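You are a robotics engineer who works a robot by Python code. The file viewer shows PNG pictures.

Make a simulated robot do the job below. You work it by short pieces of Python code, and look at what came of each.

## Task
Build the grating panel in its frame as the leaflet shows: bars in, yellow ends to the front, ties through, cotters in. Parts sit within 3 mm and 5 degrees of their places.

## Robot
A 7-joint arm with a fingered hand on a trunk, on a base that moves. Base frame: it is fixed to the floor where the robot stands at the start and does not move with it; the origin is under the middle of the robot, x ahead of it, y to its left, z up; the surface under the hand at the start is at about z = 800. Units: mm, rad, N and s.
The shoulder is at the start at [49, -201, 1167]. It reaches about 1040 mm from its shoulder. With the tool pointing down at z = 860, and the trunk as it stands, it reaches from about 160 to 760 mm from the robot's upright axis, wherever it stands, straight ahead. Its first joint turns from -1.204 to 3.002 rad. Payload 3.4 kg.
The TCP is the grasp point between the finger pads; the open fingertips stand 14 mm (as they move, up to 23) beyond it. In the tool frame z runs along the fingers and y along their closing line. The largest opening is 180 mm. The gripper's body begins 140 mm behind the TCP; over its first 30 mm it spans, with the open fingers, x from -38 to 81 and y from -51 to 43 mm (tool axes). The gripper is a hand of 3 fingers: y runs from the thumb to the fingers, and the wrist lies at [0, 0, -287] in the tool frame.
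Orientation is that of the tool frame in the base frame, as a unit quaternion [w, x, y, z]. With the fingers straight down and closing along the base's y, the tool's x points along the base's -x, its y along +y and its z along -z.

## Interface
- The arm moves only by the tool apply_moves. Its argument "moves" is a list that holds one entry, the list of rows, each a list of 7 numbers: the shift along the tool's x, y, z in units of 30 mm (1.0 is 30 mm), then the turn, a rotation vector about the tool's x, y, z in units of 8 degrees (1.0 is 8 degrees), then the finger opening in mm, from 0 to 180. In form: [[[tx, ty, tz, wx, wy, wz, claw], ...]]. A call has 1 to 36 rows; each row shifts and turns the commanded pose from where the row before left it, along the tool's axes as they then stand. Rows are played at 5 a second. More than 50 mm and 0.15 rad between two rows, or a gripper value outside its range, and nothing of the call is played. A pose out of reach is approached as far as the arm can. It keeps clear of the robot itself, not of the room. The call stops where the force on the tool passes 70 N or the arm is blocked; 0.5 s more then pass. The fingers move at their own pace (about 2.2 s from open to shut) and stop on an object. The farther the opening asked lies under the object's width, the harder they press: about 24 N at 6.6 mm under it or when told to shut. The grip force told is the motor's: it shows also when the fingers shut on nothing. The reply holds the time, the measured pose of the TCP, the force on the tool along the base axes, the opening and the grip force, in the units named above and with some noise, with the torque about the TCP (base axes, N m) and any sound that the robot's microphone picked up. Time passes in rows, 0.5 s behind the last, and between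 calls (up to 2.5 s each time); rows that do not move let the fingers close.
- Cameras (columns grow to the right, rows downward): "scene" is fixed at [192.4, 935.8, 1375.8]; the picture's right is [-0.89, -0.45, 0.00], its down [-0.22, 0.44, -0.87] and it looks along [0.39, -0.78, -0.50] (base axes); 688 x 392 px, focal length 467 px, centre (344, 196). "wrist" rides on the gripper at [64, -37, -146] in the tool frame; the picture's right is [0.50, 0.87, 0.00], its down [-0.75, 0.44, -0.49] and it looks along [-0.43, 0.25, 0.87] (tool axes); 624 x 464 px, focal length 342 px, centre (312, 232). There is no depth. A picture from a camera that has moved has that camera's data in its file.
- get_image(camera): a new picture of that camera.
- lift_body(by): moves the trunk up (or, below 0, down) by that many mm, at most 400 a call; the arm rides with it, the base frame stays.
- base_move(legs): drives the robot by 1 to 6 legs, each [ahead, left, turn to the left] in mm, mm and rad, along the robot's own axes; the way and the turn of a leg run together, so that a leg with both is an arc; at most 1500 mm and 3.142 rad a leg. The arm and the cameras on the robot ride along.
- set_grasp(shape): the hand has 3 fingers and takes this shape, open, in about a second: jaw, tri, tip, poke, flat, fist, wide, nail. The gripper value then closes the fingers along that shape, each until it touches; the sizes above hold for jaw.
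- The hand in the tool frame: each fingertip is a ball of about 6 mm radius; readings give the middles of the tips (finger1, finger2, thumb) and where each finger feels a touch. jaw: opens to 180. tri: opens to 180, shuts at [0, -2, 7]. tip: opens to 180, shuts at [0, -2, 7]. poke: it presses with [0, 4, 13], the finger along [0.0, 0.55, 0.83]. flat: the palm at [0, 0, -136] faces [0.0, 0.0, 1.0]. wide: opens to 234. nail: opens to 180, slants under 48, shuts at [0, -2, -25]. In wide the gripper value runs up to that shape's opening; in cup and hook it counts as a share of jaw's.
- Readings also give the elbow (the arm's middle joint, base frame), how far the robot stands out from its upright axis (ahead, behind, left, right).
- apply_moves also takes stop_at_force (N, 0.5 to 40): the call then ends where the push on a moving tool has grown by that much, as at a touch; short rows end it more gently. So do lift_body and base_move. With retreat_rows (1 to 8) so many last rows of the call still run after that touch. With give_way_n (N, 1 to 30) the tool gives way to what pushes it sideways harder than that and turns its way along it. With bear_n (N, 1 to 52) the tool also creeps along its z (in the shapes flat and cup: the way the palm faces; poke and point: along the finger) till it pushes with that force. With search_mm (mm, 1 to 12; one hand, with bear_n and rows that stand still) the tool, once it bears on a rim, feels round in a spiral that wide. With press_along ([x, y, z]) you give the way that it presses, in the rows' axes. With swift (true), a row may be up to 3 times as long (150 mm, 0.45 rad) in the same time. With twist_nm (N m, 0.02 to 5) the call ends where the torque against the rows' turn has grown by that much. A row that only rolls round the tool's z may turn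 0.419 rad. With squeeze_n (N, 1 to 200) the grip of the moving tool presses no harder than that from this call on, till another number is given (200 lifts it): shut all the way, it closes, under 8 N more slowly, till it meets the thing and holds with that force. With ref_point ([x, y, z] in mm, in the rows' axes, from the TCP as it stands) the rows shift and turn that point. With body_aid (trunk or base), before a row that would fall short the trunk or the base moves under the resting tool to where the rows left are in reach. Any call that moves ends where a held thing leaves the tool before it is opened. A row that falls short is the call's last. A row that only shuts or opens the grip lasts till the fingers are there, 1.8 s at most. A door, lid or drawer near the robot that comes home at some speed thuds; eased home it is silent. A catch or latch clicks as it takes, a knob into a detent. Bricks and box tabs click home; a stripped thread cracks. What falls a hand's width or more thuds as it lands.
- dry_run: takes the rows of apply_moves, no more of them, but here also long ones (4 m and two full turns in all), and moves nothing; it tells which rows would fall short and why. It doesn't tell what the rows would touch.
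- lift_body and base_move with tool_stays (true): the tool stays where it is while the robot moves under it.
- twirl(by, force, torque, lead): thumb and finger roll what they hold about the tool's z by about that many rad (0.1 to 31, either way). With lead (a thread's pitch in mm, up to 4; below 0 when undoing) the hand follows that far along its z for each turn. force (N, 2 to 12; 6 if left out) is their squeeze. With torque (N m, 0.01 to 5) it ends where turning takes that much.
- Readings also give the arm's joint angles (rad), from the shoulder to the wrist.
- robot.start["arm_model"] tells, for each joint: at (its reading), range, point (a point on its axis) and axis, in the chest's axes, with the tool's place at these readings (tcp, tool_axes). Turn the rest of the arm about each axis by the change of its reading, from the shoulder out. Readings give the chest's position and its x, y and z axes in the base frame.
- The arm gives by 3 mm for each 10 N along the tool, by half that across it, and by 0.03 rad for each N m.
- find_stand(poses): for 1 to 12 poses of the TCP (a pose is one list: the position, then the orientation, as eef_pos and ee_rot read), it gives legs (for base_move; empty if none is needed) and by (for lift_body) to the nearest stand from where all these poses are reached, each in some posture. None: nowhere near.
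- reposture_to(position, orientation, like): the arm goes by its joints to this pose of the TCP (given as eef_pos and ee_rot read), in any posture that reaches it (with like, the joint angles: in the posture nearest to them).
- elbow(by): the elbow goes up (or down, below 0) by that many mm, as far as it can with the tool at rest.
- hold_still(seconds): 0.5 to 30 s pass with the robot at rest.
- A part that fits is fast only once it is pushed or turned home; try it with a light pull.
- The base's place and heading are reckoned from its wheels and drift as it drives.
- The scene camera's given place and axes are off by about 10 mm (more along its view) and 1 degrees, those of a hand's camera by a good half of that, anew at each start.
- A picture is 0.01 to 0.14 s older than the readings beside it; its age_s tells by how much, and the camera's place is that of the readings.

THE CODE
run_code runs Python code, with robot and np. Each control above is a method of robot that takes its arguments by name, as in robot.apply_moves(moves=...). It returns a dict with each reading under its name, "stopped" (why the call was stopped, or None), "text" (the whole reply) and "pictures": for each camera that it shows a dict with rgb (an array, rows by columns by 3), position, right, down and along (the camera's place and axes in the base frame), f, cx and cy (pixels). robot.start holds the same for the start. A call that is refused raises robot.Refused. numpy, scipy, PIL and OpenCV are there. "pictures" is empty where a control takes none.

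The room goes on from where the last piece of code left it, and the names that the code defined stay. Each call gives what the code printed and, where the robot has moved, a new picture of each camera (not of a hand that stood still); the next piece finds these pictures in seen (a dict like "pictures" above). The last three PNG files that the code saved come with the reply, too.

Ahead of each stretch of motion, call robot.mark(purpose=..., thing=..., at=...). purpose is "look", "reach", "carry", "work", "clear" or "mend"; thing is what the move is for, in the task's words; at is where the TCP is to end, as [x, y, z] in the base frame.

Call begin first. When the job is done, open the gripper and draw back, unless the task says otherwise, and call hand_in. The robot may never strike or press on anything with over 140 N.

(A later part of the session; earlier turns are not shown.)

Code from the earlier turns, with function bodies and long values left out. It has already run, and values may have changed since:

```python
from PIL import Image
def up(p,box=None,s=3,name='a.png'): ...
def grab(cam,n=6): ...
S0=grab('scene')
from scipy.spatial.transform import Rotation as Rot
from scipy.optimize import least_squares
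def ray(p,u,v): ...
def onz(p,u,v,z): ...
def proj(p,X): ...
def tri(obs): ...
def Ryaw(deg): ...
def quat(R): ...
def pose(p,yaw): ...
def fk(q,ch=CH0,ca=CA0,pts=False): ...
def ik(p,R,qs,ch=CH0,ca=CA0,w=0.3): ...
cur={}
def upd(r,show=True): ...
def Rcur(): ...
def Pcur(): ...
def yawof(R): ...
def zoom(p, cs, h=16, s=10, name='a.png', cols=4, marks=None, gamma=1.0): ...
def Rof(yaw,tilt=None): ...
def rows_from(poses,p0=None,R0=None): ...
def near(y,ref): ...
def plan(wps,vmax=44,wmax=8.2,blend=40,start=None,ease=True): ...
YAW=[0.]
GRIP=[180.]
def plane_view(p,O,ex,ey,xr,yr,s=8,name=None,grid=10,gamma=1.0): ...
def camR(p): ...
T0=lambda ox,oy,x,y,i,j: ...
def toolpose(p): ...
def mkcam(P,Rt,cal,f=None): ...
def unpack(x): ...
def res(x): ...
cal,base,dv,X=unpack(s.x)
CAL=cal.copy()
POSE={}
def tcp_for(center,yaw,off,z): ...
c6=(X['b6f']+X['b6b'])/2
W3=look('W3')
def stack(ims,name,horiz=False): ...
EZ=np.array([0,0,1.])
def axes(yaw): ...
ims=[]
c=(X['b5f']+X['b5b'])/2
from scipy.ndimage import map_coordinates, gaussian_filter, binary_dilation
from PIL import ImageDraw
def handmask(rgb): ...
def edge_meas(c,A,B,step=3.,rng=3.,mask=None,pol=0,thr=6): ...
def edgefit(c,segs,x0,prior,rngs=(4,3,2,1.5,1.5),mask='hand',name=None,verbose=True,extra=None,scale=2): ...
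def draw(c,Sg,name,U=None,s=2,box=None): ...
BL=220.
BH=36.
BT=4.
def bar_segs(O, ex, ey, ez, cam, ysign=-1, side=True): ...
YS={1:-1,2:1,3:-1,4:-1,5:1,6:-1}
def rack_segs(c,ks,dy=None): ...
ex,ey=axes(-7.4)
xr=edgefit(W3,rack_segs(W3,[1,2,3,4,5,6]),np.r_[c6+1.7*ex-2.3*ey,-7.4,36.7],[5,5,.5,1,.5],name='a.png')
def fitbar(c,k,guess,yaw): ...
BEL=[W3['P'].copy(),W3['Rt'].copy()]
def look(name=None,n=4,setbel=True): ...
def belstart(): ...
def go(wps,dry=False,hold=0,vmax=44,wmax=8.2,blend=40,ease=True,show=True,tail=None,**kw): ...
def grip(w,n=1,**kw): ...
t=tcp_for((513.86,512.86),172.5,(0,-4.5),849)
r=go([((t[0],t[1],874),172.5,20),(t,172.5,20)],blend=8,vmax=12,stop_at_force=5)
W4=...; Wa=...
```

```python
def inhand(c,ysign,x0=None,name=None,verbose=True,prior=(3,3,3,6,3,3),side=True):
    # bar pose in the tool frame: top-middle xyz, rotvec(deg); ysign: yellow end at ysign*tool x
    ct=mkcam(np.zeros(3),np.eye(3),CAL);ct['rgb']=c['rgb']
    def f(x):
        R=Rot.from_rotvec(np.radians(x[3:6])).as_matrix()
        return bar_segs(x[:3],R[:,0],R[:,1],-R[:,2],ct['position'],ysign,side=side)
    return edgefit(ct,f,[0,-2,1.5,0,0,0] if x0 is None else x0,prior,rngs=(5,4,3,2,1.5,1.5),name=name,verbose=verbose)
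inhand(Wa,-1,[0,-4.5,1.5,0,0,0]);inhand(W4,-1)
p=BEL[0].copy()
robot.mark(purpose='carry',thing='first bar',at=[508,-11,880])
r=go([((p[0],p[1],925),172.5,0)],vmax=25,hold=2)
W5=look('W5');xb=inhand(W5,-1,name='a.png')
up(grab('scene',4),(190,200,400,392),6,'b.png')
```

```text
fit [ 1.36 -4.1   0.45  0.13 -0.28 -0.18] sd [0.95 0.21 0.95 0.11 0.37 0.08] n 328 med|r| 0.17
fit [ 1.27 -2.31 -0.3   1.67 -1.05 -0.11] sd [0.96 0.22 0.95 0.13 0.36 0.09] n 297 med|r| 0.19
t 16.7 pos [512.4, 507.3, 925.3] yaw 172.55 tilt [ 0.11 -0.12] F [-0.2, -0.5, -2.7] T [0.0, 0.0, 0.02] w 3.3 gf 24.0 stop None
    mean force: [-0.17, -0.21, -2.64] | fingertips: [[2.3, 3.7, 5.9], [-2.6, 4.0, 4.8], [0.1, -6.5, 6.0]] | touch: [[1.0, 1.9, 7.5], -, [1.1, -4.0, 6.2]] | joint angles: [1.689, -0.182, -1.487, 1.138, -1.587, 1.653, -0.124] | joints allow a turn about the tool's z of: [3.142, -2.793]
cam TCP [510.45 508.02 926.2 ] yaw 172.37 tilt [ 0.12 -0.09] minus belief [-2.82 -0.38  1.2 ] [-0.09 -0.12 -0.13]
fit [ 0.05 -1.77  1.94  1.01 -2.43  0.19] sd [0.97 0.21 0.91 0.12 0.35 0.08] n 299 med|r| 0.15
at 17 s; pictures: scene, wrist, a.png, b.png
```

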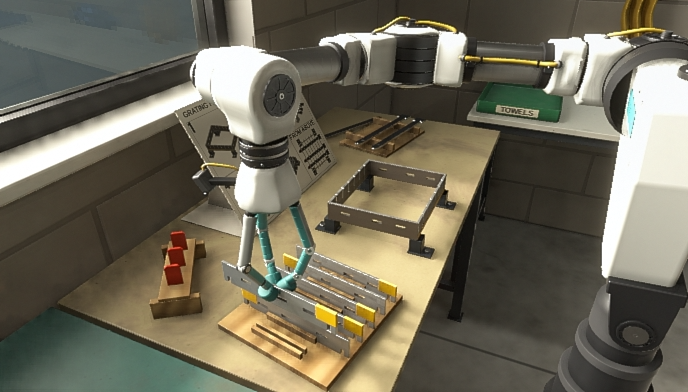

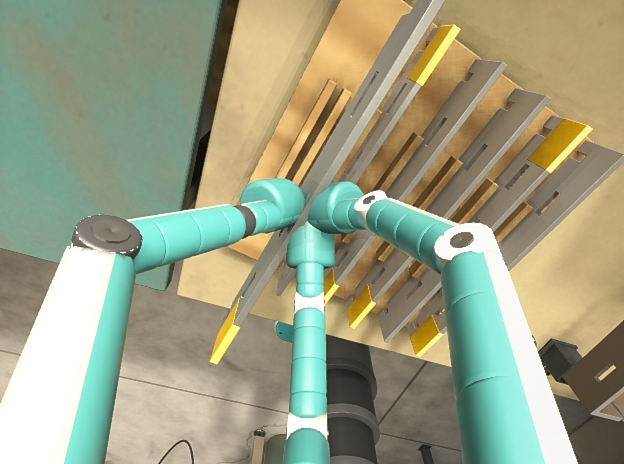

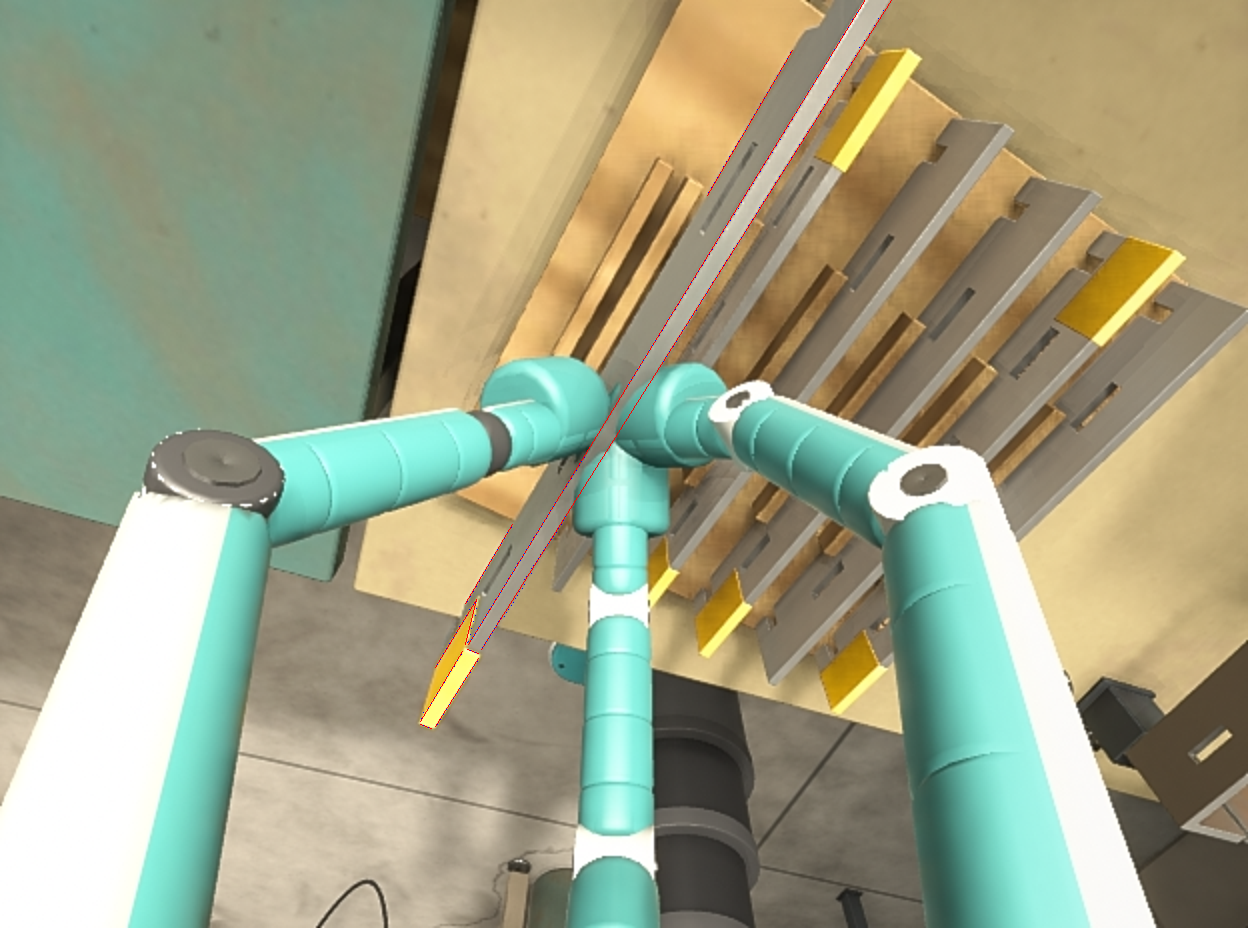

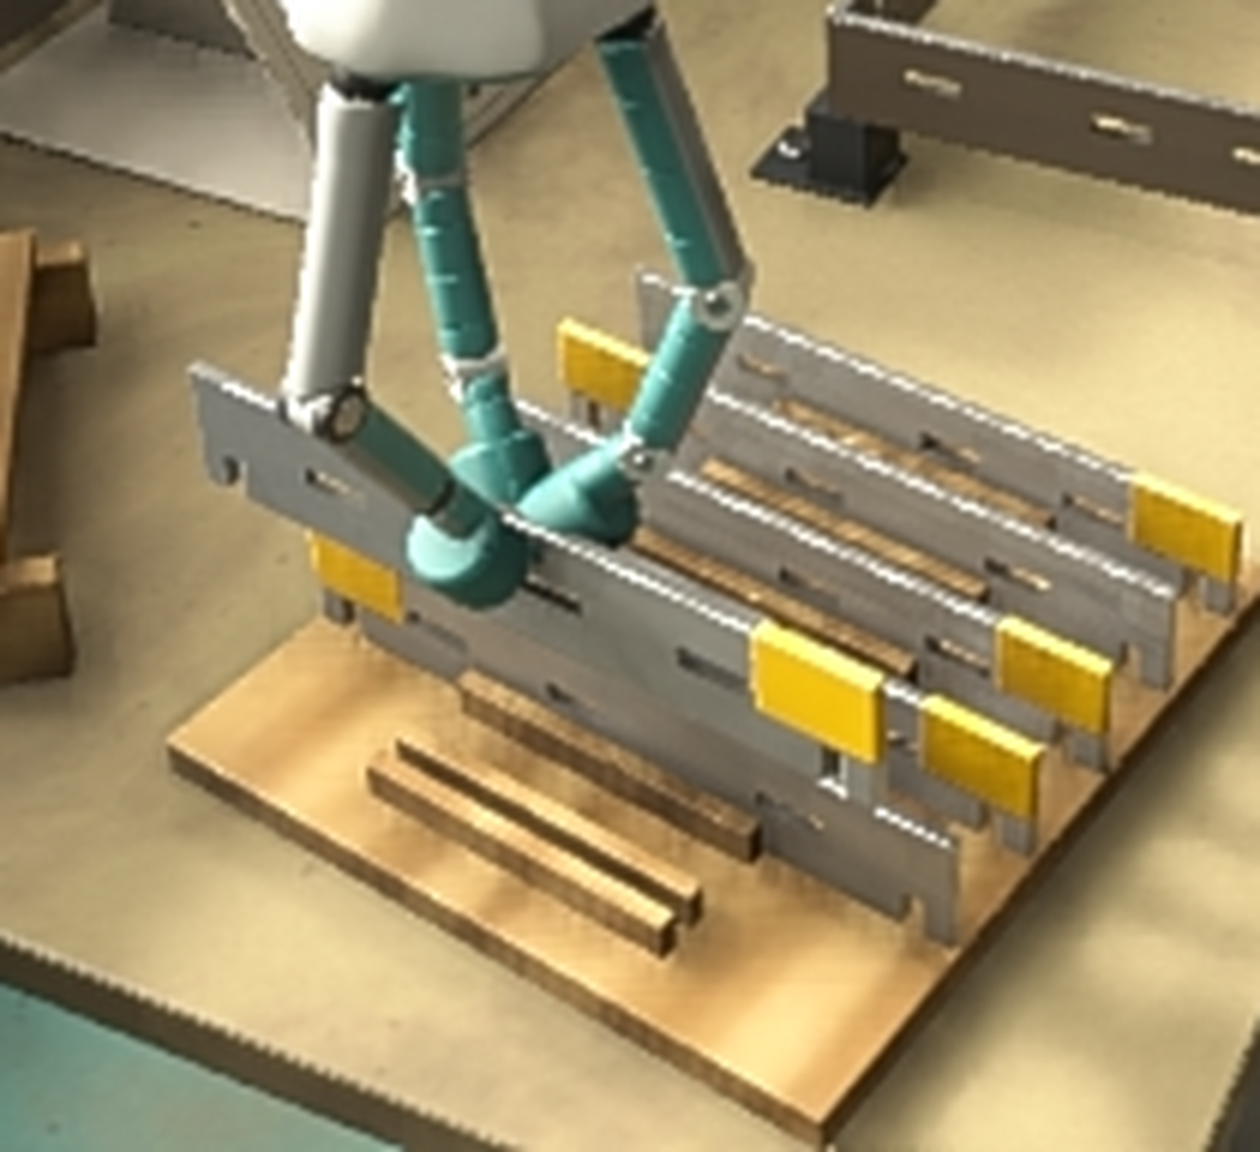

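```python
SLX=(-63,-12,60)
def bar_segs(O,ex,ey,ez,cam,ysign=-1,side=True):
    S=[];L=BL/2;h=BT/2
    F=lambda x,y,z:O-ysign*x*ex+y*ey+z*ez
    for s in (-1,1):
        S.append((F(-75,s*h,0),F(L-1,s*h,0)));S.append((F(-L+1,s*(h+.45),.2),F(-78,s*(h+.45),.2)))
    S+=[(F(L,-1.5,0),F(L,1.5,0)),(F(-L-.2,-1.8,.2),F(-L-.2,1.8,.2)),(F(-76.3,-1.6,.2),F(-76.3,1.6,.2))]
    if side:
        s=np.sign((cam-O)@ey);y=s*h
        S+=[(F(-76.3,y+s*.4,-1),F(-76.3,y+s*.4,-21)),(F(-L+1,y+s*.4,-22),F(-78,y+s*.4,-22)),(F(L,y,-2),F(L,y,-34)),(F(-92,y,-BH),F(-56,y,-BH)),(F(56,y,-BH),F(92,y,-BH))]
        for xs in SLX:
            S+=[(F(xs-9,y,-15),F(xs+9,y,-15)),(F(xs-9,y,-21),F(xs+9,y,-21)),(F(xs-10.3,y,-15.5),F(xs-10.3,y,-20.5)),(F(xs+10.3,y,-15.5),F(xs+10.3,y,-20.5))]
    return S
def rackfit(c,ks):
    def f(x):
        ex,ey=axes(x[3]);S=[]
        for k in ks: S+=bar_segs(x[:3]+(k-6)*36.6*ey,ex,ey,EZ,c['position'],YS[k],side=False)
        return S
    return edgefit(c,f,xr[:4],[5,5,5,1],rngs=(5,4,3,2,1.5),verbose=False)
for n in ['W1','W2','W3','g6a','W4','W5']:
    c=POSE[n];x=rackfit(c,[1,2,3,4,5]);print(n,x, 'cam-bel',(c['P']-c['bel'][0]) if 'bel' in c else None,'cam-read',(c['P']-c['read'][0]) if 'read' in c else None)
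ex,ey=axes(-7.54)
stack([plane_view(W3,xr[:3]+(k-6)*36.6*ey+2*ey,ex,-EZ,(-118,118),(-5,45),6) for k in (4,3,2)],'a.png')
c=dict(POSE['W0']);c['position']=c['position']+[base[0],base[1],0]
FC=(X['A']+X['B']+X['C']+X['D'])/4;FY=np.degrees(np.arctan2(*(X['C']-X['B'])[1::-1]));print(FC,FY)
fx,fy=axes(FY)
plane_view(c,FC,-fy,-fx,(-130,130),(-110,110),5,'b.png')
stack([plane_view(c,FC+94.5*fx,-fy,-EZ,(-125,125),(-5,45),5.5),plane_view(POSE['W2'],FC+118*fy,fx,-EZ,(-110,110),(-5,80),5.5)],'c.png')
```

```text
W1 [512.18 513.2  845.12  -7.39] cam-bel None cam-read None
W2 [512.08 512.23 846.88  -7.22] cam-bel None cam-read None
W3 [513.9  513.01 847.6   -7.58] cam-bel None cam-read [-0.36 -0.4   1.21]
g6a [514.05 513.12 849.13  -7.46] cam-bel [-0.63  0.66  0.55] cam-read [0.64 0.06 0.95]
W4 [514.02 512.93 849.23  -7.44] cam-bel [-0.38  0.64  0.26] cam-read [0.59 0.04 0.96]
W5 [512.74 512.21 848.41  -7.45] cam-bel [-2.82 -0.38  1.2 ] cam-read [-1.95  0.72  0.9 ]
[502.81  71.28 875.04] 2.488070144169751
at 17 s; pictures: a.png, b.png, c.png
```

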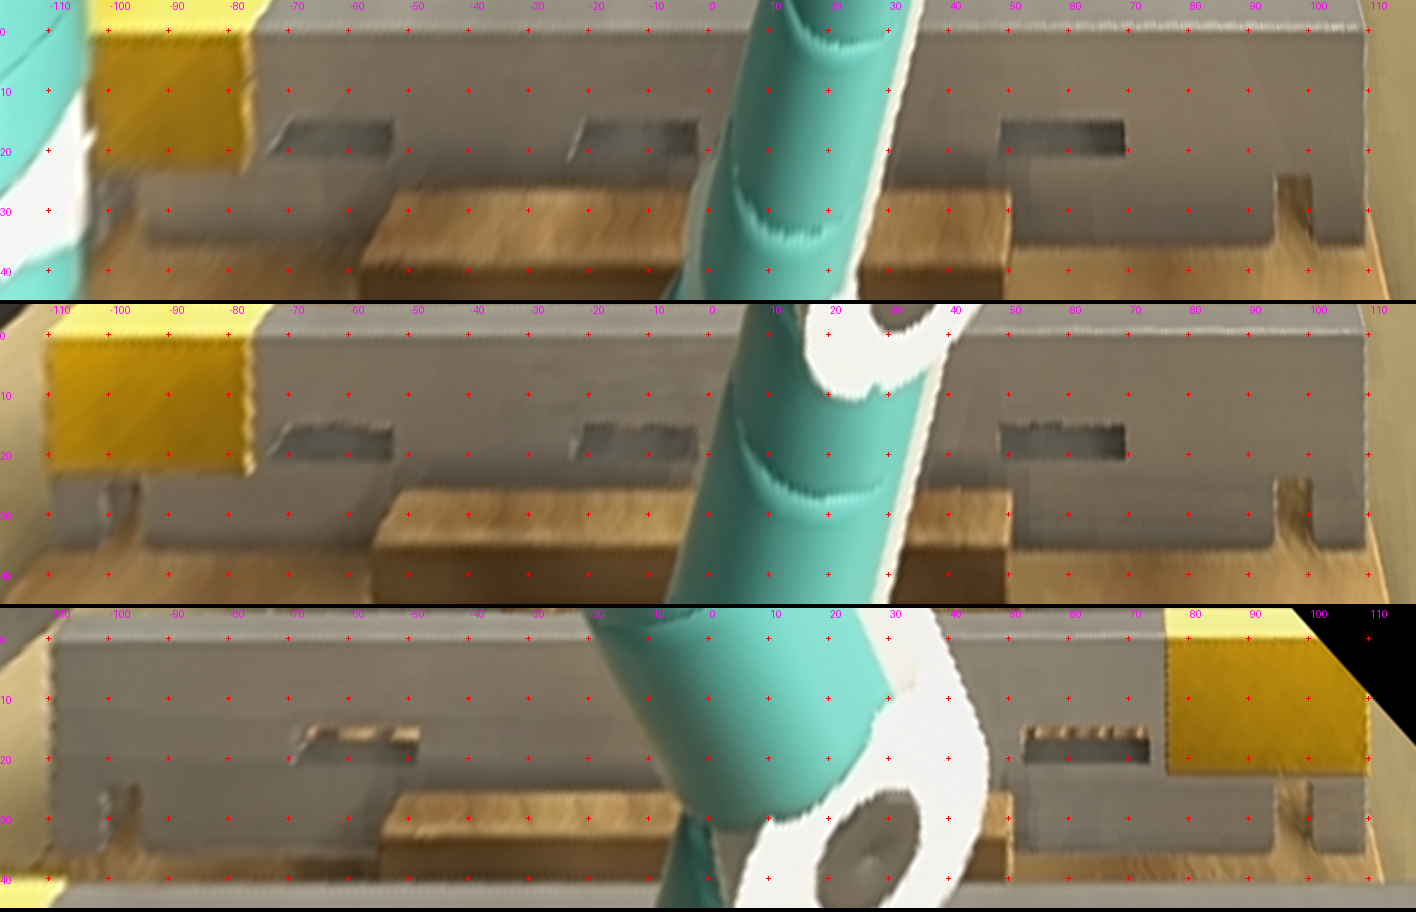

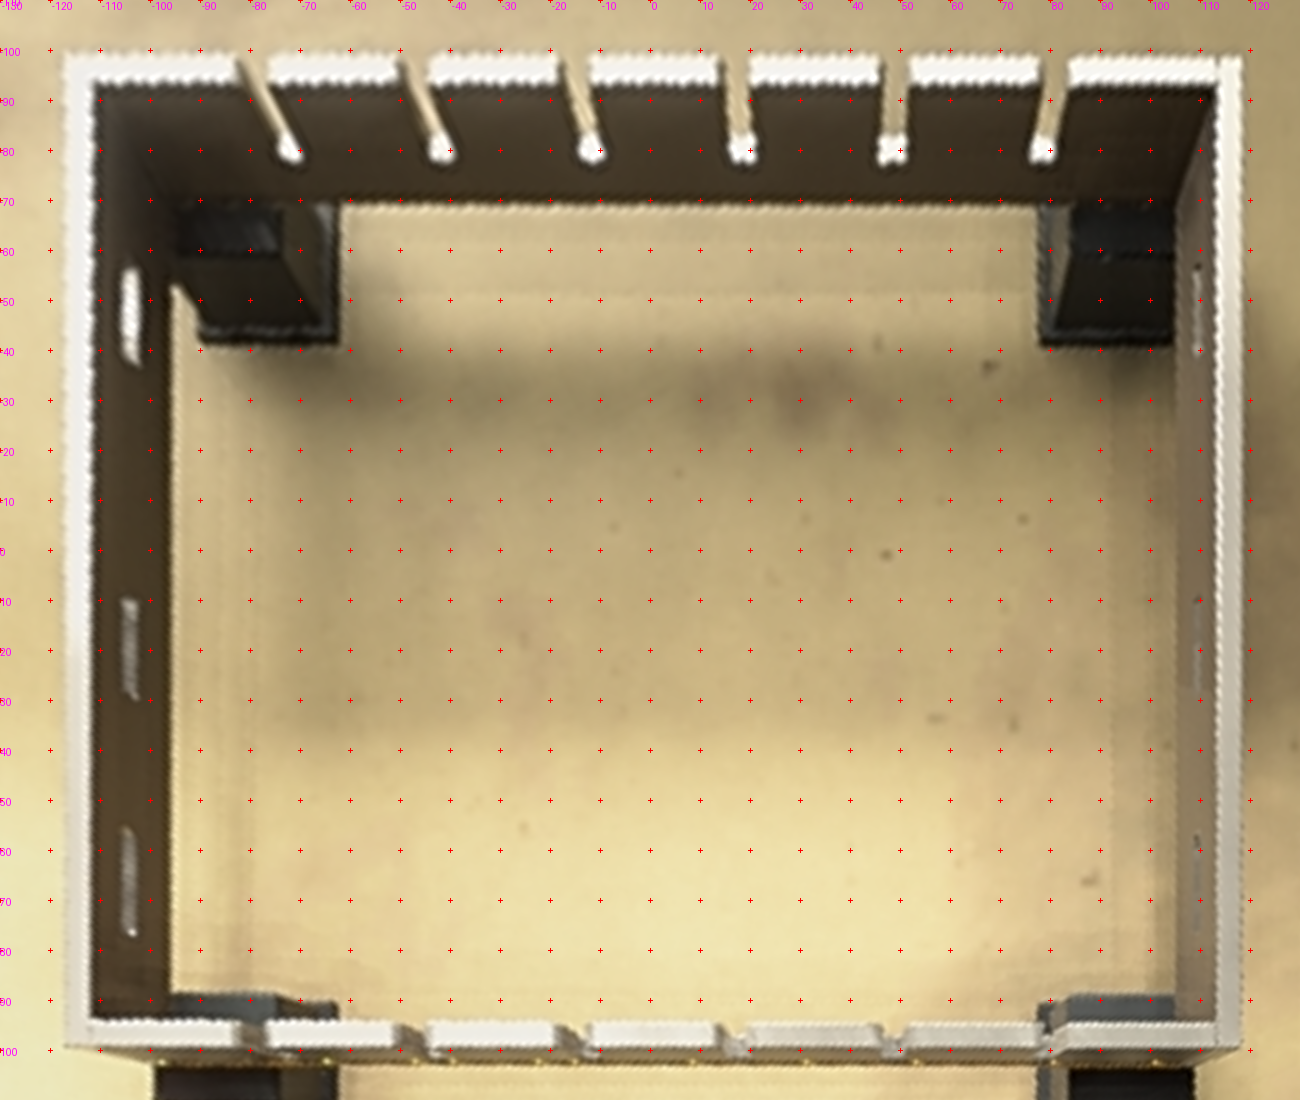

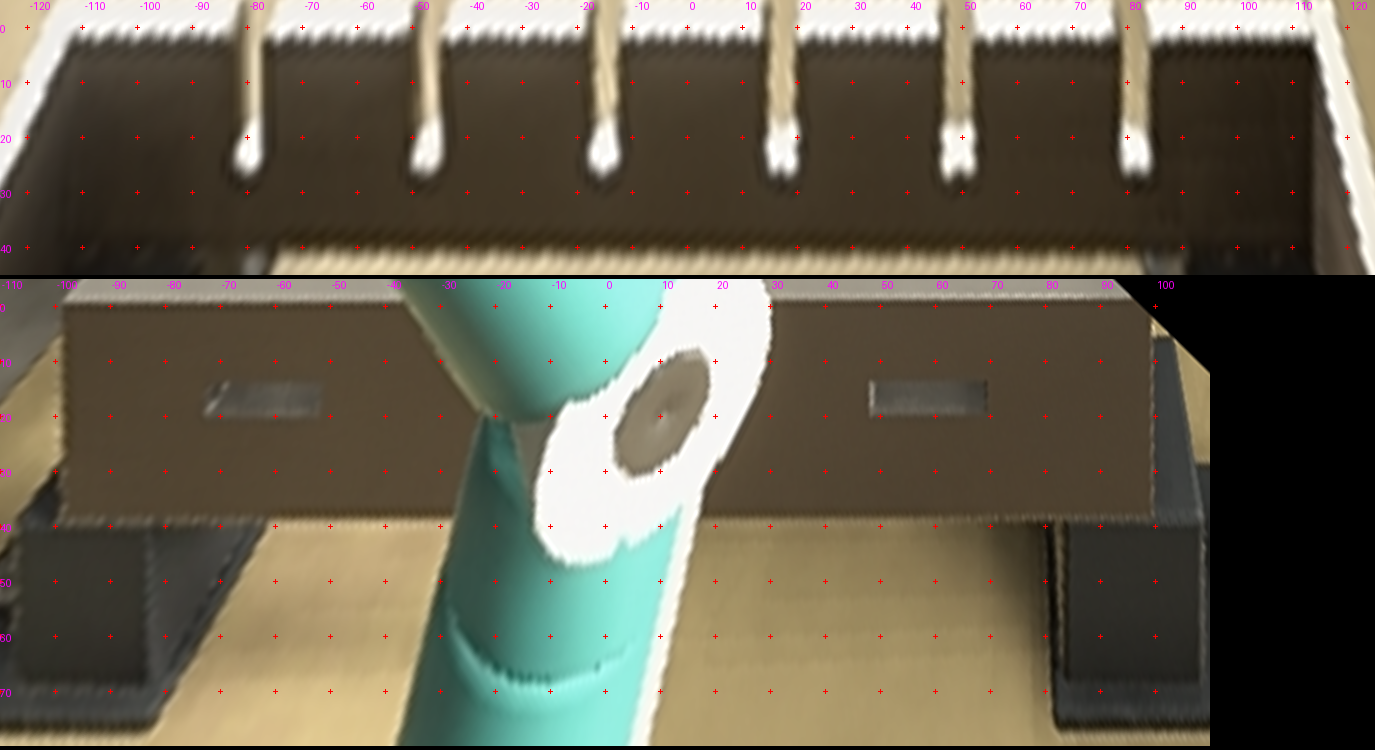

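```python
SLX=(-62.7,-12.3,59.0);BL=219.6
FX,FYH,WT,FH,NW,ND=99.5,118.,5.,40.,5.2,24.
NY=[-80,-48,-16,16,48,80]
def hits(cam,Xs,boxes,shr=.4):
    out=np.zeros(len(Xs),bool)
    for (c,R,h) in boxes:
        o=R.T@(cam-c);d=(Xs-cam)@R;h=np.maximum(np.array(h)-shr,.1)
        with np.errstate(divide='ignore',invalid='ignore'):
            t1=(-h-o)/d;t2=(h-o)/d
        tn=np.minimum(t1,t2).max(1);tf=np.maximum(t1,t2).min(1)
        out|=(tn<tf)&(tn<1-1e-3)&(tf>0)
    return out
def frameRT(x):
    R=Rot.from_euler('z',x[3],degrees=True).as_matrix()
    if len(x)>4: R=Rot.from_rotvec(np.radians([x[4],x[5],0])).as_matrix()@R
    return np.array(x[:3]),R
def frame_local(filled=()):
    S=[]
    ys=[-FYH+1]+[v for y in NY for v in (y-3.8,y+3.8)]+[FYH-1]
    for sx in (-1,1):
        for i in range(7):
            a,b=ys[2*i],ys[2*i+1]
            S.append(((sx*FX,a,0),(sx*FX,b,0)));S.append(((sx*(FX-WT),max(a,-FYH+WT+1),0),(sx*(FX-WT),min(b,FYH-WT-1),0)))
        S.append(((sx*(FX-WT),-78,-FH),(sx*(FX-WT),78,-FH)))
        for k,y in enumerate(NY):
            if k in filled: continue
            for s in (-1,1): S.append(((sx*(FX-WT),y+s*NW/2,-3),(sx*(FX-WT),y+s*NW/2,-ND+1)))
    for sy in (-1,1):
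        S.append(((-FX+1,sy*FYH,0),(FX-1,sy*FYH,0)));S.append(((-FX+WT+1,sy*(FYH-WT),0),(FX-WT-1,sy*(FYH-WT),0)))
        for y in (FYH,FYH-WT):
            S.append(((-75,sy*y,-FH),(75,sy*y,-FH)))
            for xs in SLX:
                S+=[((xs-9,sy*y,-15),(xs+9,sy*y,-15)),((xs-9,sy*y,-21),(xs+9,sy*y,-21)),((xs-10.4,sy*y,-15.5),(xs-10.4,sy*y,-20.5)),((xs+10.4,sy*y,-15.5),(xs+10.4,sy*y,-20.5))]
    return np.array(S,float)
def frame_boxes(x,filled=()):
    O,R=frameRT(x);B=[]
    for s in (-1,1):
        B.append((O+R@[s*(FX-WT/2),0,-FH/2],R,(WT/2,FYH,FH/2)));B.append((O+R@[0,s*(FYH-WT/2),-FH/2],R,(FX,WT/2,FH/2)))
    for k in filled: B.append((O+R@[0,NY[k],-BH/2],R,(BL/2,BT/2+.4,BH/2)))
    return B
def visible_parts(c,Sw,boxes,fat=(),step=4.):
    # returns list of (index,t0,t1)
    out=[]
    for i,(A,B) in enumerate(Sw):
        n=max(2,int(np.linalg.norm(B-A)/step));t=(np.arange(n)+.5)/n;Xs=A+t[:,None]*(B-A)
        Xe=Xs+(c['position']-Xs)/np.linalg.norm(c['position']-Xs,axis=1)[:,None]*.5
        v=~hits(c['position'],Xe,boxes,.25)&~hits(c['position'],Xs,fat,-2.)
        j=0
        while j<n:
            if v[j]:
                k=j
                while k+1<n and v[k+1]:k+=1
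                out.append((i,j/n,(k+1)/n));j=k+1
            else:j+=1
    return out
def cut(S,parts): return np.array([(S[i,0]+a*(S[i,1]-S[i,0]),S[i,0]+b*(S[i,1]-S[i,0])) for i,a,b in parts])
def barpose(c,xb):
    R=c['Rt']@Rot.from_rotvec(np.radians(xb[3:6])).as_matrix();return c['P']+c['Rt']@xb[:3],R
def barbox(c,xb):
    O,R=barpose(c,xb);return (O+R[:,2]*BH/2,R,(BL/2,BT/2+.4,BH/2))
def framefit(c,x0,filled=(),fat=(),name=None,rngs=(6,5,4,3,2,1.5,1.5),mask='hand',prior=(4,4,4,1,.15,.15)):
    x0=np.r_[x0[:4],0,0];Sl=frame_local(filled);O,R=frameRT(x0)
    Sl=cut(Sl,visible_parts(c,O+Sl@R.T,frame_boxes(x0,filled),fat))
    def f(x):
        O,R=frameRT(x);return O+Sl@R.T
    return edgefit(c,f,x0,prior,rngs=rngs,name=name,mask=mask)
XF=framefit(c,np.r_[FC,FY],mask=None,name='b.png')
xb=inhand(W5,-1,xb)
fx,fy=axes(XF[3])
t=tcp_for(XF[:3]+NY[0]*fy,180+XF[3],xb[:2],926);print(t)
p=BEL[0]
r=go([((p[0],330,940),176,0),((t[0],150,940),180,0),(t,180+XF[3],0)],vmax=42,blend=60)
W6=look('W6');xb=inhand(W6,-1,xb);xf=framefit(W6,XF,fat=[barbox(W6,xb)],name='a.png')
```

```text
fit [503.14  70.61 873.86   2.42   0.07   0.26] sd [0.04 0.06 0.09 0.02 0.07 0.05] n 682 med|r| 0.16
fit [ 1.01 -2.03  0.82  0.91 -2.34  0.16] sd [0.19 0.11 0.49 0.09 0.31 0.07] n 352 med|r| 0.13
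[505.59 -11.39 926.  ]
t 21.0 pos [508.4, -10.0, 922.9] yaw -177.48 tilt [0.11 0.12] F [0.2, 0.2, -2.0] T [0.0, 0.02, -0.02] w 3.6 gf 24.0 stop None
    fingertips: [[2.3, 3.7, 5.9], [-2.6, 4.0, 4.8], [0.1, -6.5, 6.0]] | touch: [-, -, [0.4, -3.6, 6.0]] | joint angles: [1.606, 1.11, -1.4, 1.88, -1.562, 1.696, -0.853] | joints allow a turn about the tool's z of: [3.84, -2.094]
cam TCP [509.16  -8.99 923.25] yaw -177.47 tilt [0.07 0.12] minus belief [ 3.57  2.39 -2.75] [ 0.12 -0.07  0.11]
fit [ 0.98 -2.16 -0.6   0.93 -1.67  0.05] sd [0.18 0.11 0.45 0.09 0.36 0.08] n 335 med|r| 0.10
fit [502.82  69.54 875.26   2.3    0.06   0.17] sd [0.09 0.08 0.1  0.04 0.06 0.08] n 230 med|r| 0.12
at 21 s; pictures: scene, wrist, b.png, a.png
```

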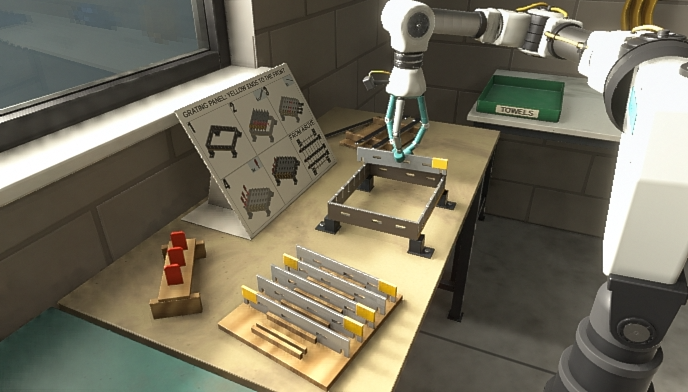

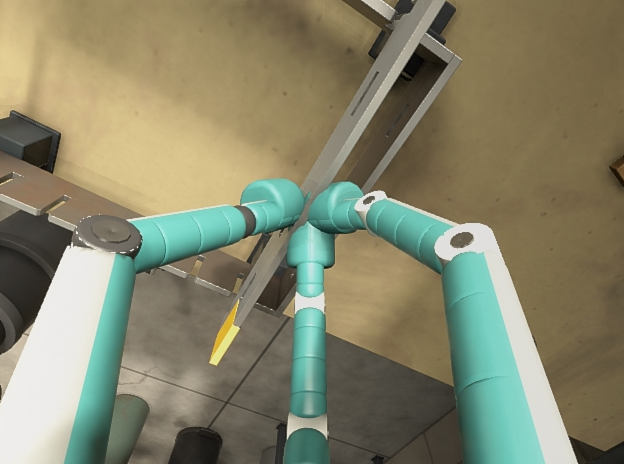

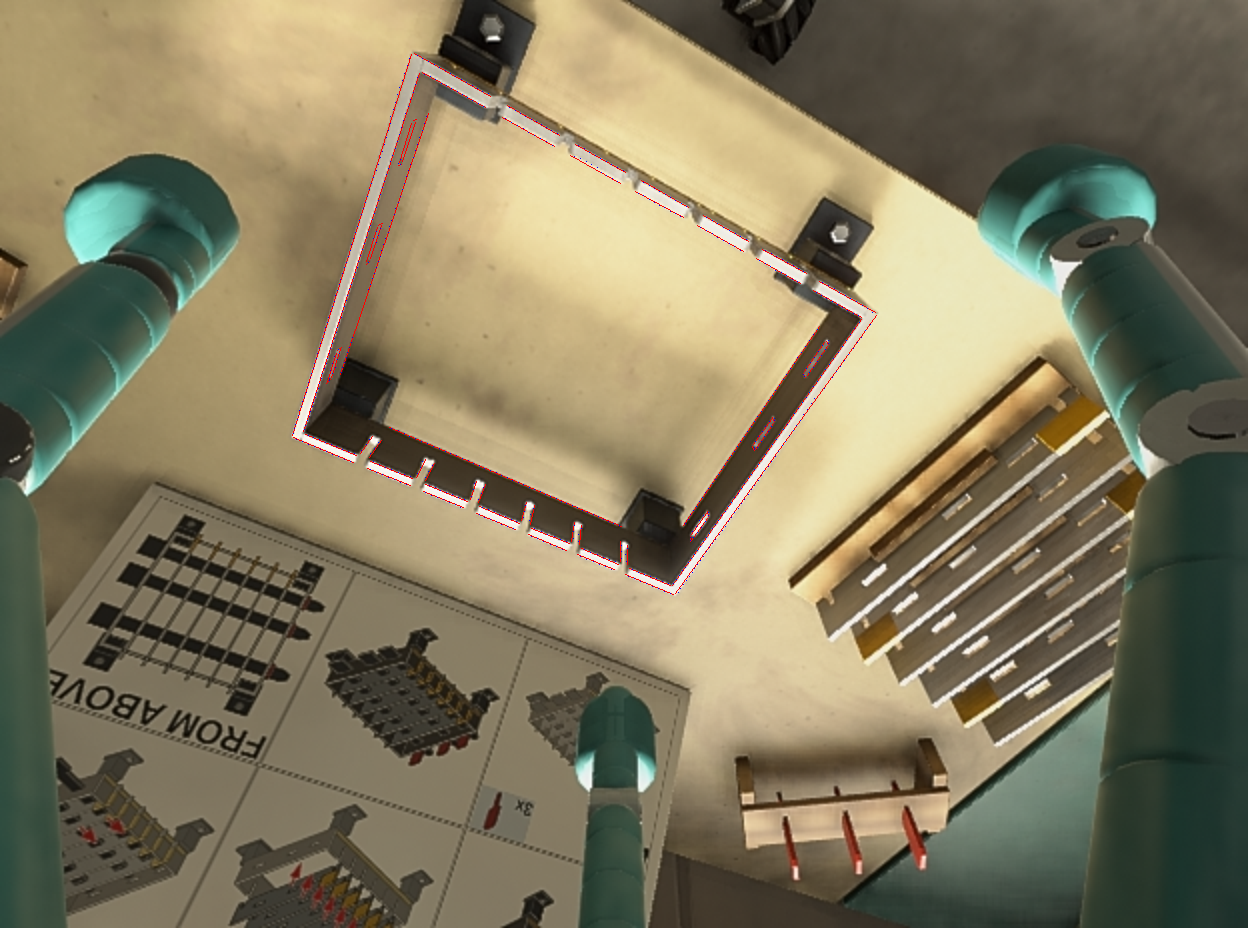

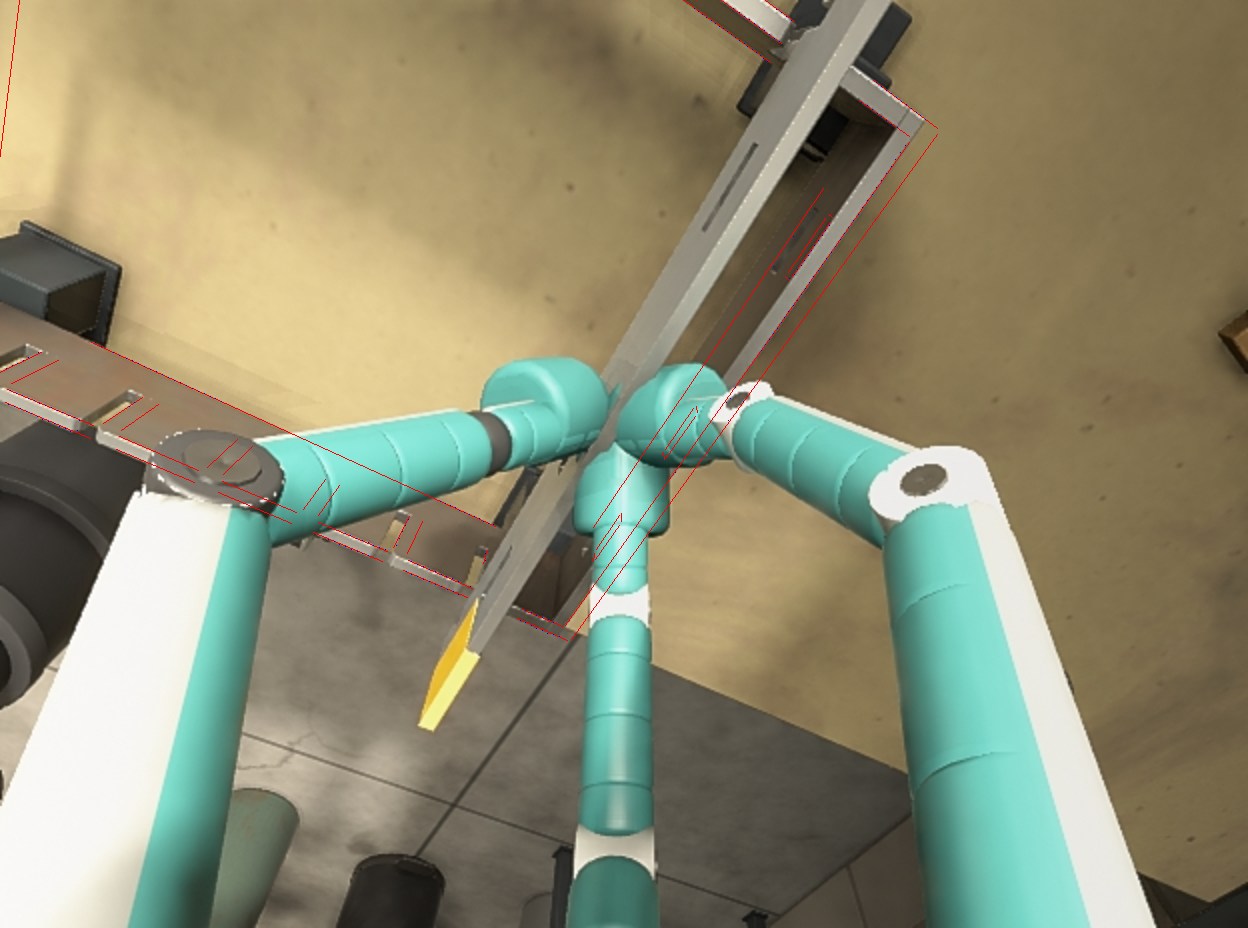

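```python
def gradimg(c):
    if 'gr' not in c:
        f=np.log(c['rgb'].astype(float)+25)
        c['gr']=[(gaussian_filter(f[...,k],1.,order=(0,1)),gaussian_filter(f[...,k],1.,order=(1,0))) for k in range(3)]
    return c['gr']
def coarse(c,Sw,offs,mask):
    Xs=[];D=[]
    for A,B in Sw:
        n=max(2,int(np.linalg.norm(B-A)/3));t=(np.arange(n)+.5)/n;Xs+=list(A+t[:,None]*(B-A));D+=[(B-A)/np.linalg.norm(B-A)]*n
    Xs=np.array(Xs);D=np.array(D);uv=proj(c,Xs);H,Wd=c['rgb'].shape[:2]
    ok=(uv[:,0]>5)&(uv[:,0]<Wd-5)&(uv[:,1]>5)&(uv[:,1]<H-5)&((Xs-c['position'])@c['along']>20)
    if mask is not None: ok[ok]&=~mask[uv[ok,1].astype(int),uv[ok,0].astype(int)]
    Xs=Xs[ok];D=D[ok];d=proj(c,Xs+D)-uv[ok];d/=np.linalg.norm(d,axis=1)[:,None];sc=[]
    G=gradimg(c)
    for o in offs:
        q=proj(c,Xs+o)-.5;v=0
        for gx,gy in G: v=v+(map_coordinates(gx,[q[:,1],q[:,0]],order=1)*-d[:,1]+map_coordinates(gy,[q[:,1],q[:,0]],order=1)*d[:,0])**2
        sc.append(np.minimum(np.sqrt(v),.12).mean())
    sc=np.array(sc);i=np.argmax(sc);return offs[i],sc[i],sc[np.linalg.norm(offs-offs[i],axis=1)>3.5].max()
def grid3(a,b,cz,st=1.): 
    return np.array(np.meshgrid(np.arange(-a,a+.1,st),np.arange(-b,b+.1,st),np.arange(-cz,cz+.1,1.5))).reshape(3,-1).T
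def placed_local(filled):
    S=[]
    for k in filled: S+=bar_segs(np.array([0,NY[k],0.]),np.array([1.,0,0]),np.array([0,1.,0]),EZ,None,-1,side=False)
    return np.array(S).reshape(-1,2,3)
def framefit(c,x0,filled=(),fat=(),name=None,mask='hand',prior=(4,4,4,1,.15,.15),span=(8,8,4.5)):
    m=handmask(c['rgb']) if isinstance(mask,str) else mask
    x0=np.r_[x0[:4],0,0];Sl0=frame_local(filled);O,R=frameRT(x0)
    Sl=cut(Sl0,visible_parts(c,O+Sl0@R.T,frame_boxes(x0,filled),fat))
    o,s1,s2=coarse(c,O+Sl@R.T,grid3(*span),m);print('coarse',o,'score %.3f next %.3f'%(s1,s2));x0[:3]+=o;O,R=frameRT(x0)
    Sl=cut(Sl0,visible_parts(c,O+Sl0@R.T,frame_boxes(x0,filled),fat))
    def f(x):
        O,R=frameRT(x);return O+Sl@R.T
    return edgefit(c,f,x0,prior,rngs=(3,2.5,2,1.5,1.5),name=name,mask=m)
xf=framefit(W6,XF,fat=[barbox(W6,xb)],name='a.png')
xb=inhand(W6,-1,xb,name='b.png')
def report(c,xb,xf,k):
    O,R=barpose(c,xb);Of,Rf=frameRT(xf);s=np.sign(R[:,0]@Rf[:,0])
    for e in (-97,97): print('end',e,'bottom in frame',Rf.T@(O+R@[s*e,0,BH]-Of)-[e,NY[k],0])
report(W6,xb,xf,0)
```

```text
coarse [-1.   4.   1.5] score 0.092 next 0.081
fit [502.67  74.53 875.33   2.25   0.08   0.18] sd [0.08 0.06 0.1  0.03 0.06 0.08] n 282 med|r| 0.10
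fit [ 0.97 -2.17 -0.66  0.92 -1.63  0.04] sd [0.18 0.11 0.45 0.09 0.36 0.08] n 335 med|r| 0.11
end -97 bottom in frame [ 3.17 -1.29 15.08]
end 97 bottom in frame [ 3.11 -0.47 10.38]
at 21 s; pictures: a.png, b.png
```

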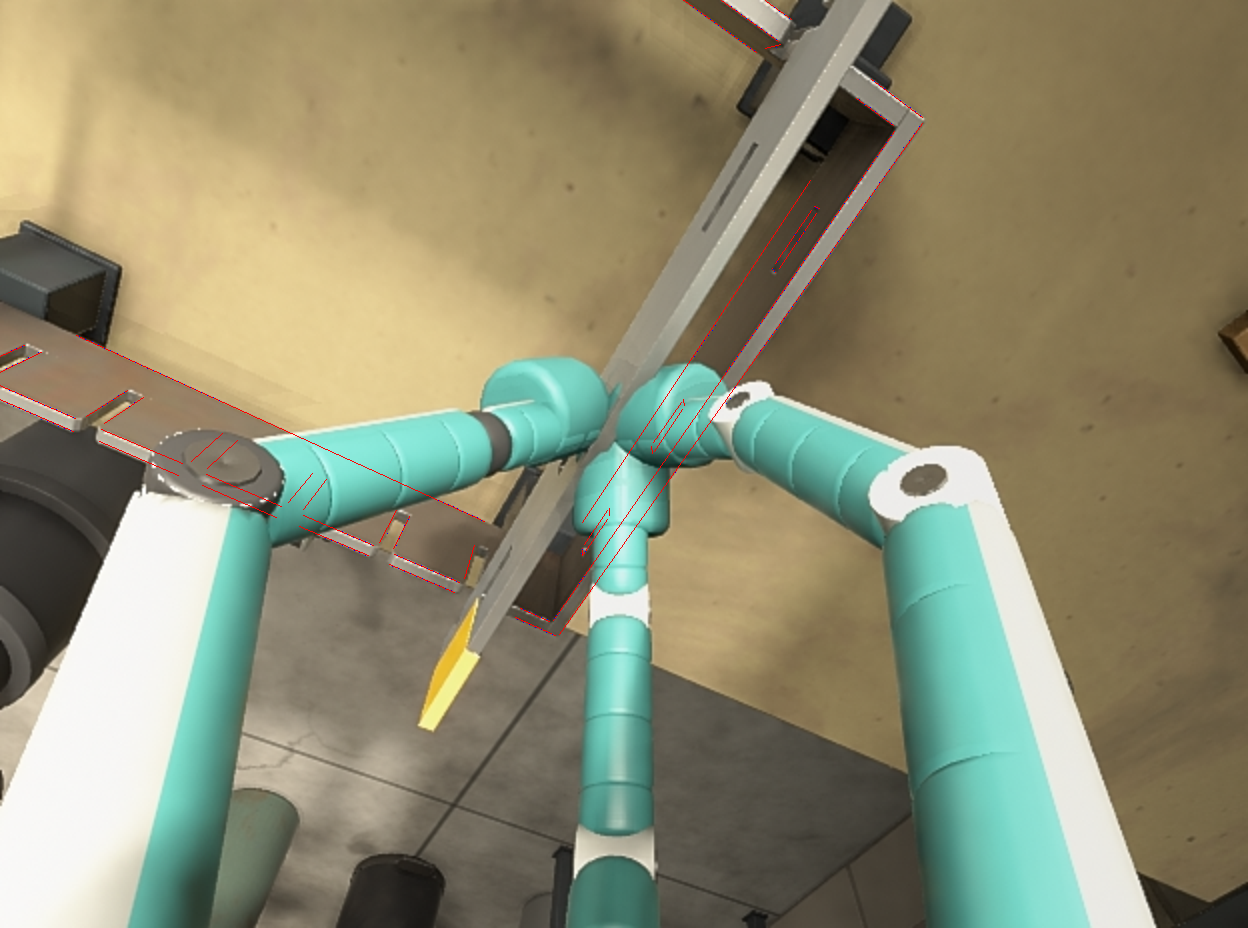

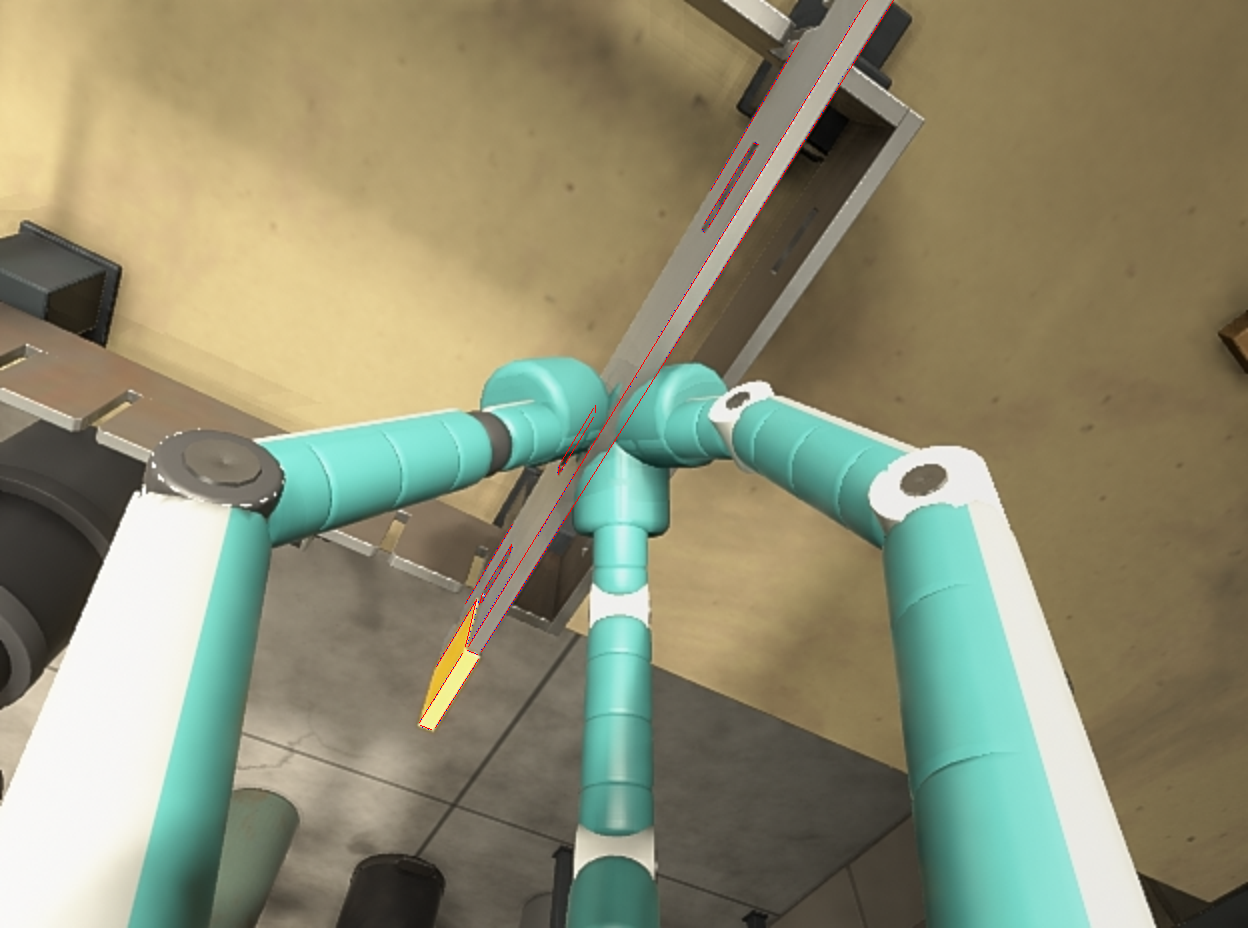

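```python
def edgefit2(cams,segs,x0,prior,rngs=(3,2.5,2,1.5,1.5),masks=None,names=None,verbose=True,sig=None,steps=None):
    x=np.array(x0,float);x0=x.copy();prior=np.array(prior,float)
    for rg in rngs:
        M=[]
        for j,(c,Sg) in enumerate(zip(cams,segs(x))):
            I=[];T=[];U=[];N=[]
            for i,(A,B) in enumerate(np.array(Sg)):
                e=edge_meas(c,A,B,rng=rg if c['f']<400 else min(rg,2),mask=masks[j])
                if e is not None: I+=[i]*len(e[0]);T+=list(e[0]);U+=list(e[1]);N+=[e[2]]*len(e[0])
            M.append(tuple(map(np.array,(I,T,U,N))))
        def rs(x):
            o=[]
            for c,Sg,(I,T,U,N) in zip(cams,segs(x),M):
                if len(I)==0: o.append(np.zeros(0));continue
                Sg=np.array(Sg);Xs=Sg[I,0]+T[:,None]*(Sg[I,1]-Sg[I,0]);o.append(((proj(c,Xs)-U)*N).sum(1))
            return o
        def f(x):
            rr=np.concatenate(rs(x))/.5
            return np.r_[np.sign(rr)*np.sqrt(np.log1p(rr**2)),(x-x0)/prior]
        s=least_squares(f,x,x_scale=prior);x=s.x
    sd=np.sqrt(np.diag(np.linalg.pinv(s.jac.T@s.jac)))
    if verbose: print('fit',x,'sd',sd,[(len(r),round(float(np.median(abs(r))),2)) for r in rs(x) if len(r)])
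    if names:
        for c,Sg,m,n in zip(cams,segs(x),M,names):
            if n: draw(c,np.array(Sg),n[0],m[2],n[1],n[2])
    return x
def scene_for(xf,rgb):
    # the scene camera, placed relative to the frame as found in this view
    O,R=frameRT(xf[:4]);Os,Rs=frameRT(XS);M=R@Rs.T
    c={k:M@S0[k] for k in ('right','down','along')};c.update(position=O+M@(S0['position']-Os),f=S0['f'],cx=S0['cx'],cy=S0['cy'],rgb=rgb);return c
# frame pose as the scene camera sees it
XS=framefit(S0,xf,mask=None,prior=(10,10,10,1.5,1,1),span=(14,14,12))
draw(S0,frameRT(XS)[0]+frame_local()@frameRT(XS)[1].T,'c.png',None,7,(310,150,460,260))
S6=grab('scene',6)
def inhand2(c,srgb,xf,ysign,x0,names=None):
    sc=scene_for(xf,srgb)
    def f(x):
        O,R=barpose(c,x)
        s2=bar_segs(O,R[:,0],R[:,1],-R[:,2],sc['position'],ysign,side=True)
        F=lambda a,b:O+R@[a,2*np.sign((sc['position']-O)@R[:,1]),b]
        s2=[s2[i] for i in (7,8,9,10,11)]+[(O+R@[-105,0,0]-R[:,1]*2*np.sign((sc['position']-O)@R[:,1]),O+R@[105,0,0]-R[:,1]*2*np.sign((sc['position']-O)@R[:,1])),(F(-56,BH),F(56,BH)),(F(ysign*BL/2,1),F(ysign*BL/2,34))]
        return [bar_segs(O,R[:,0],R[:,1],-R[:,2],c['position'],ysign),s2]
    f_=srgb.astype(float);teal=binary_dilation((f_[...,1]>f_[...,0]*1.18+4)&(f_[...,2]>f_[...,0]*1.1),iterations=2)
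    return edgefit2([c,sc],f,x0,(3,3,3,6,3,3),masks=[handmask(c['rgb']),teal],names=names)
xb2=inhand2(W6,S6['rgb'],xf,-1,xb,names=[None,('a.png',8,(330,120,470,230))]);report(W6,xb2,xf,0)
```

```text
coarse [ 5.  -2.  -1.5] score 0.114 next 0.113
fit [512.6   64.68 869.69   2.65   0.18  -0.07] sd [0.61 1.58 0.98 0.11 0.09 0.14] n 279 med|r| 0.30
fit [ 2.5  -2.5  -2.03  0.78 -1.85  0.09] sd [0.19 0.05 0.21 0.07 0.16 0.04] [(337, 0.12), (59, 0.18)]
end -97 bottom in frame [ 4.56 -0.96 16.83]
end 97 bottom in frame [ 4.48 -0.3  11.4 ]
at 21 s; pictures: c.png, a.png
```

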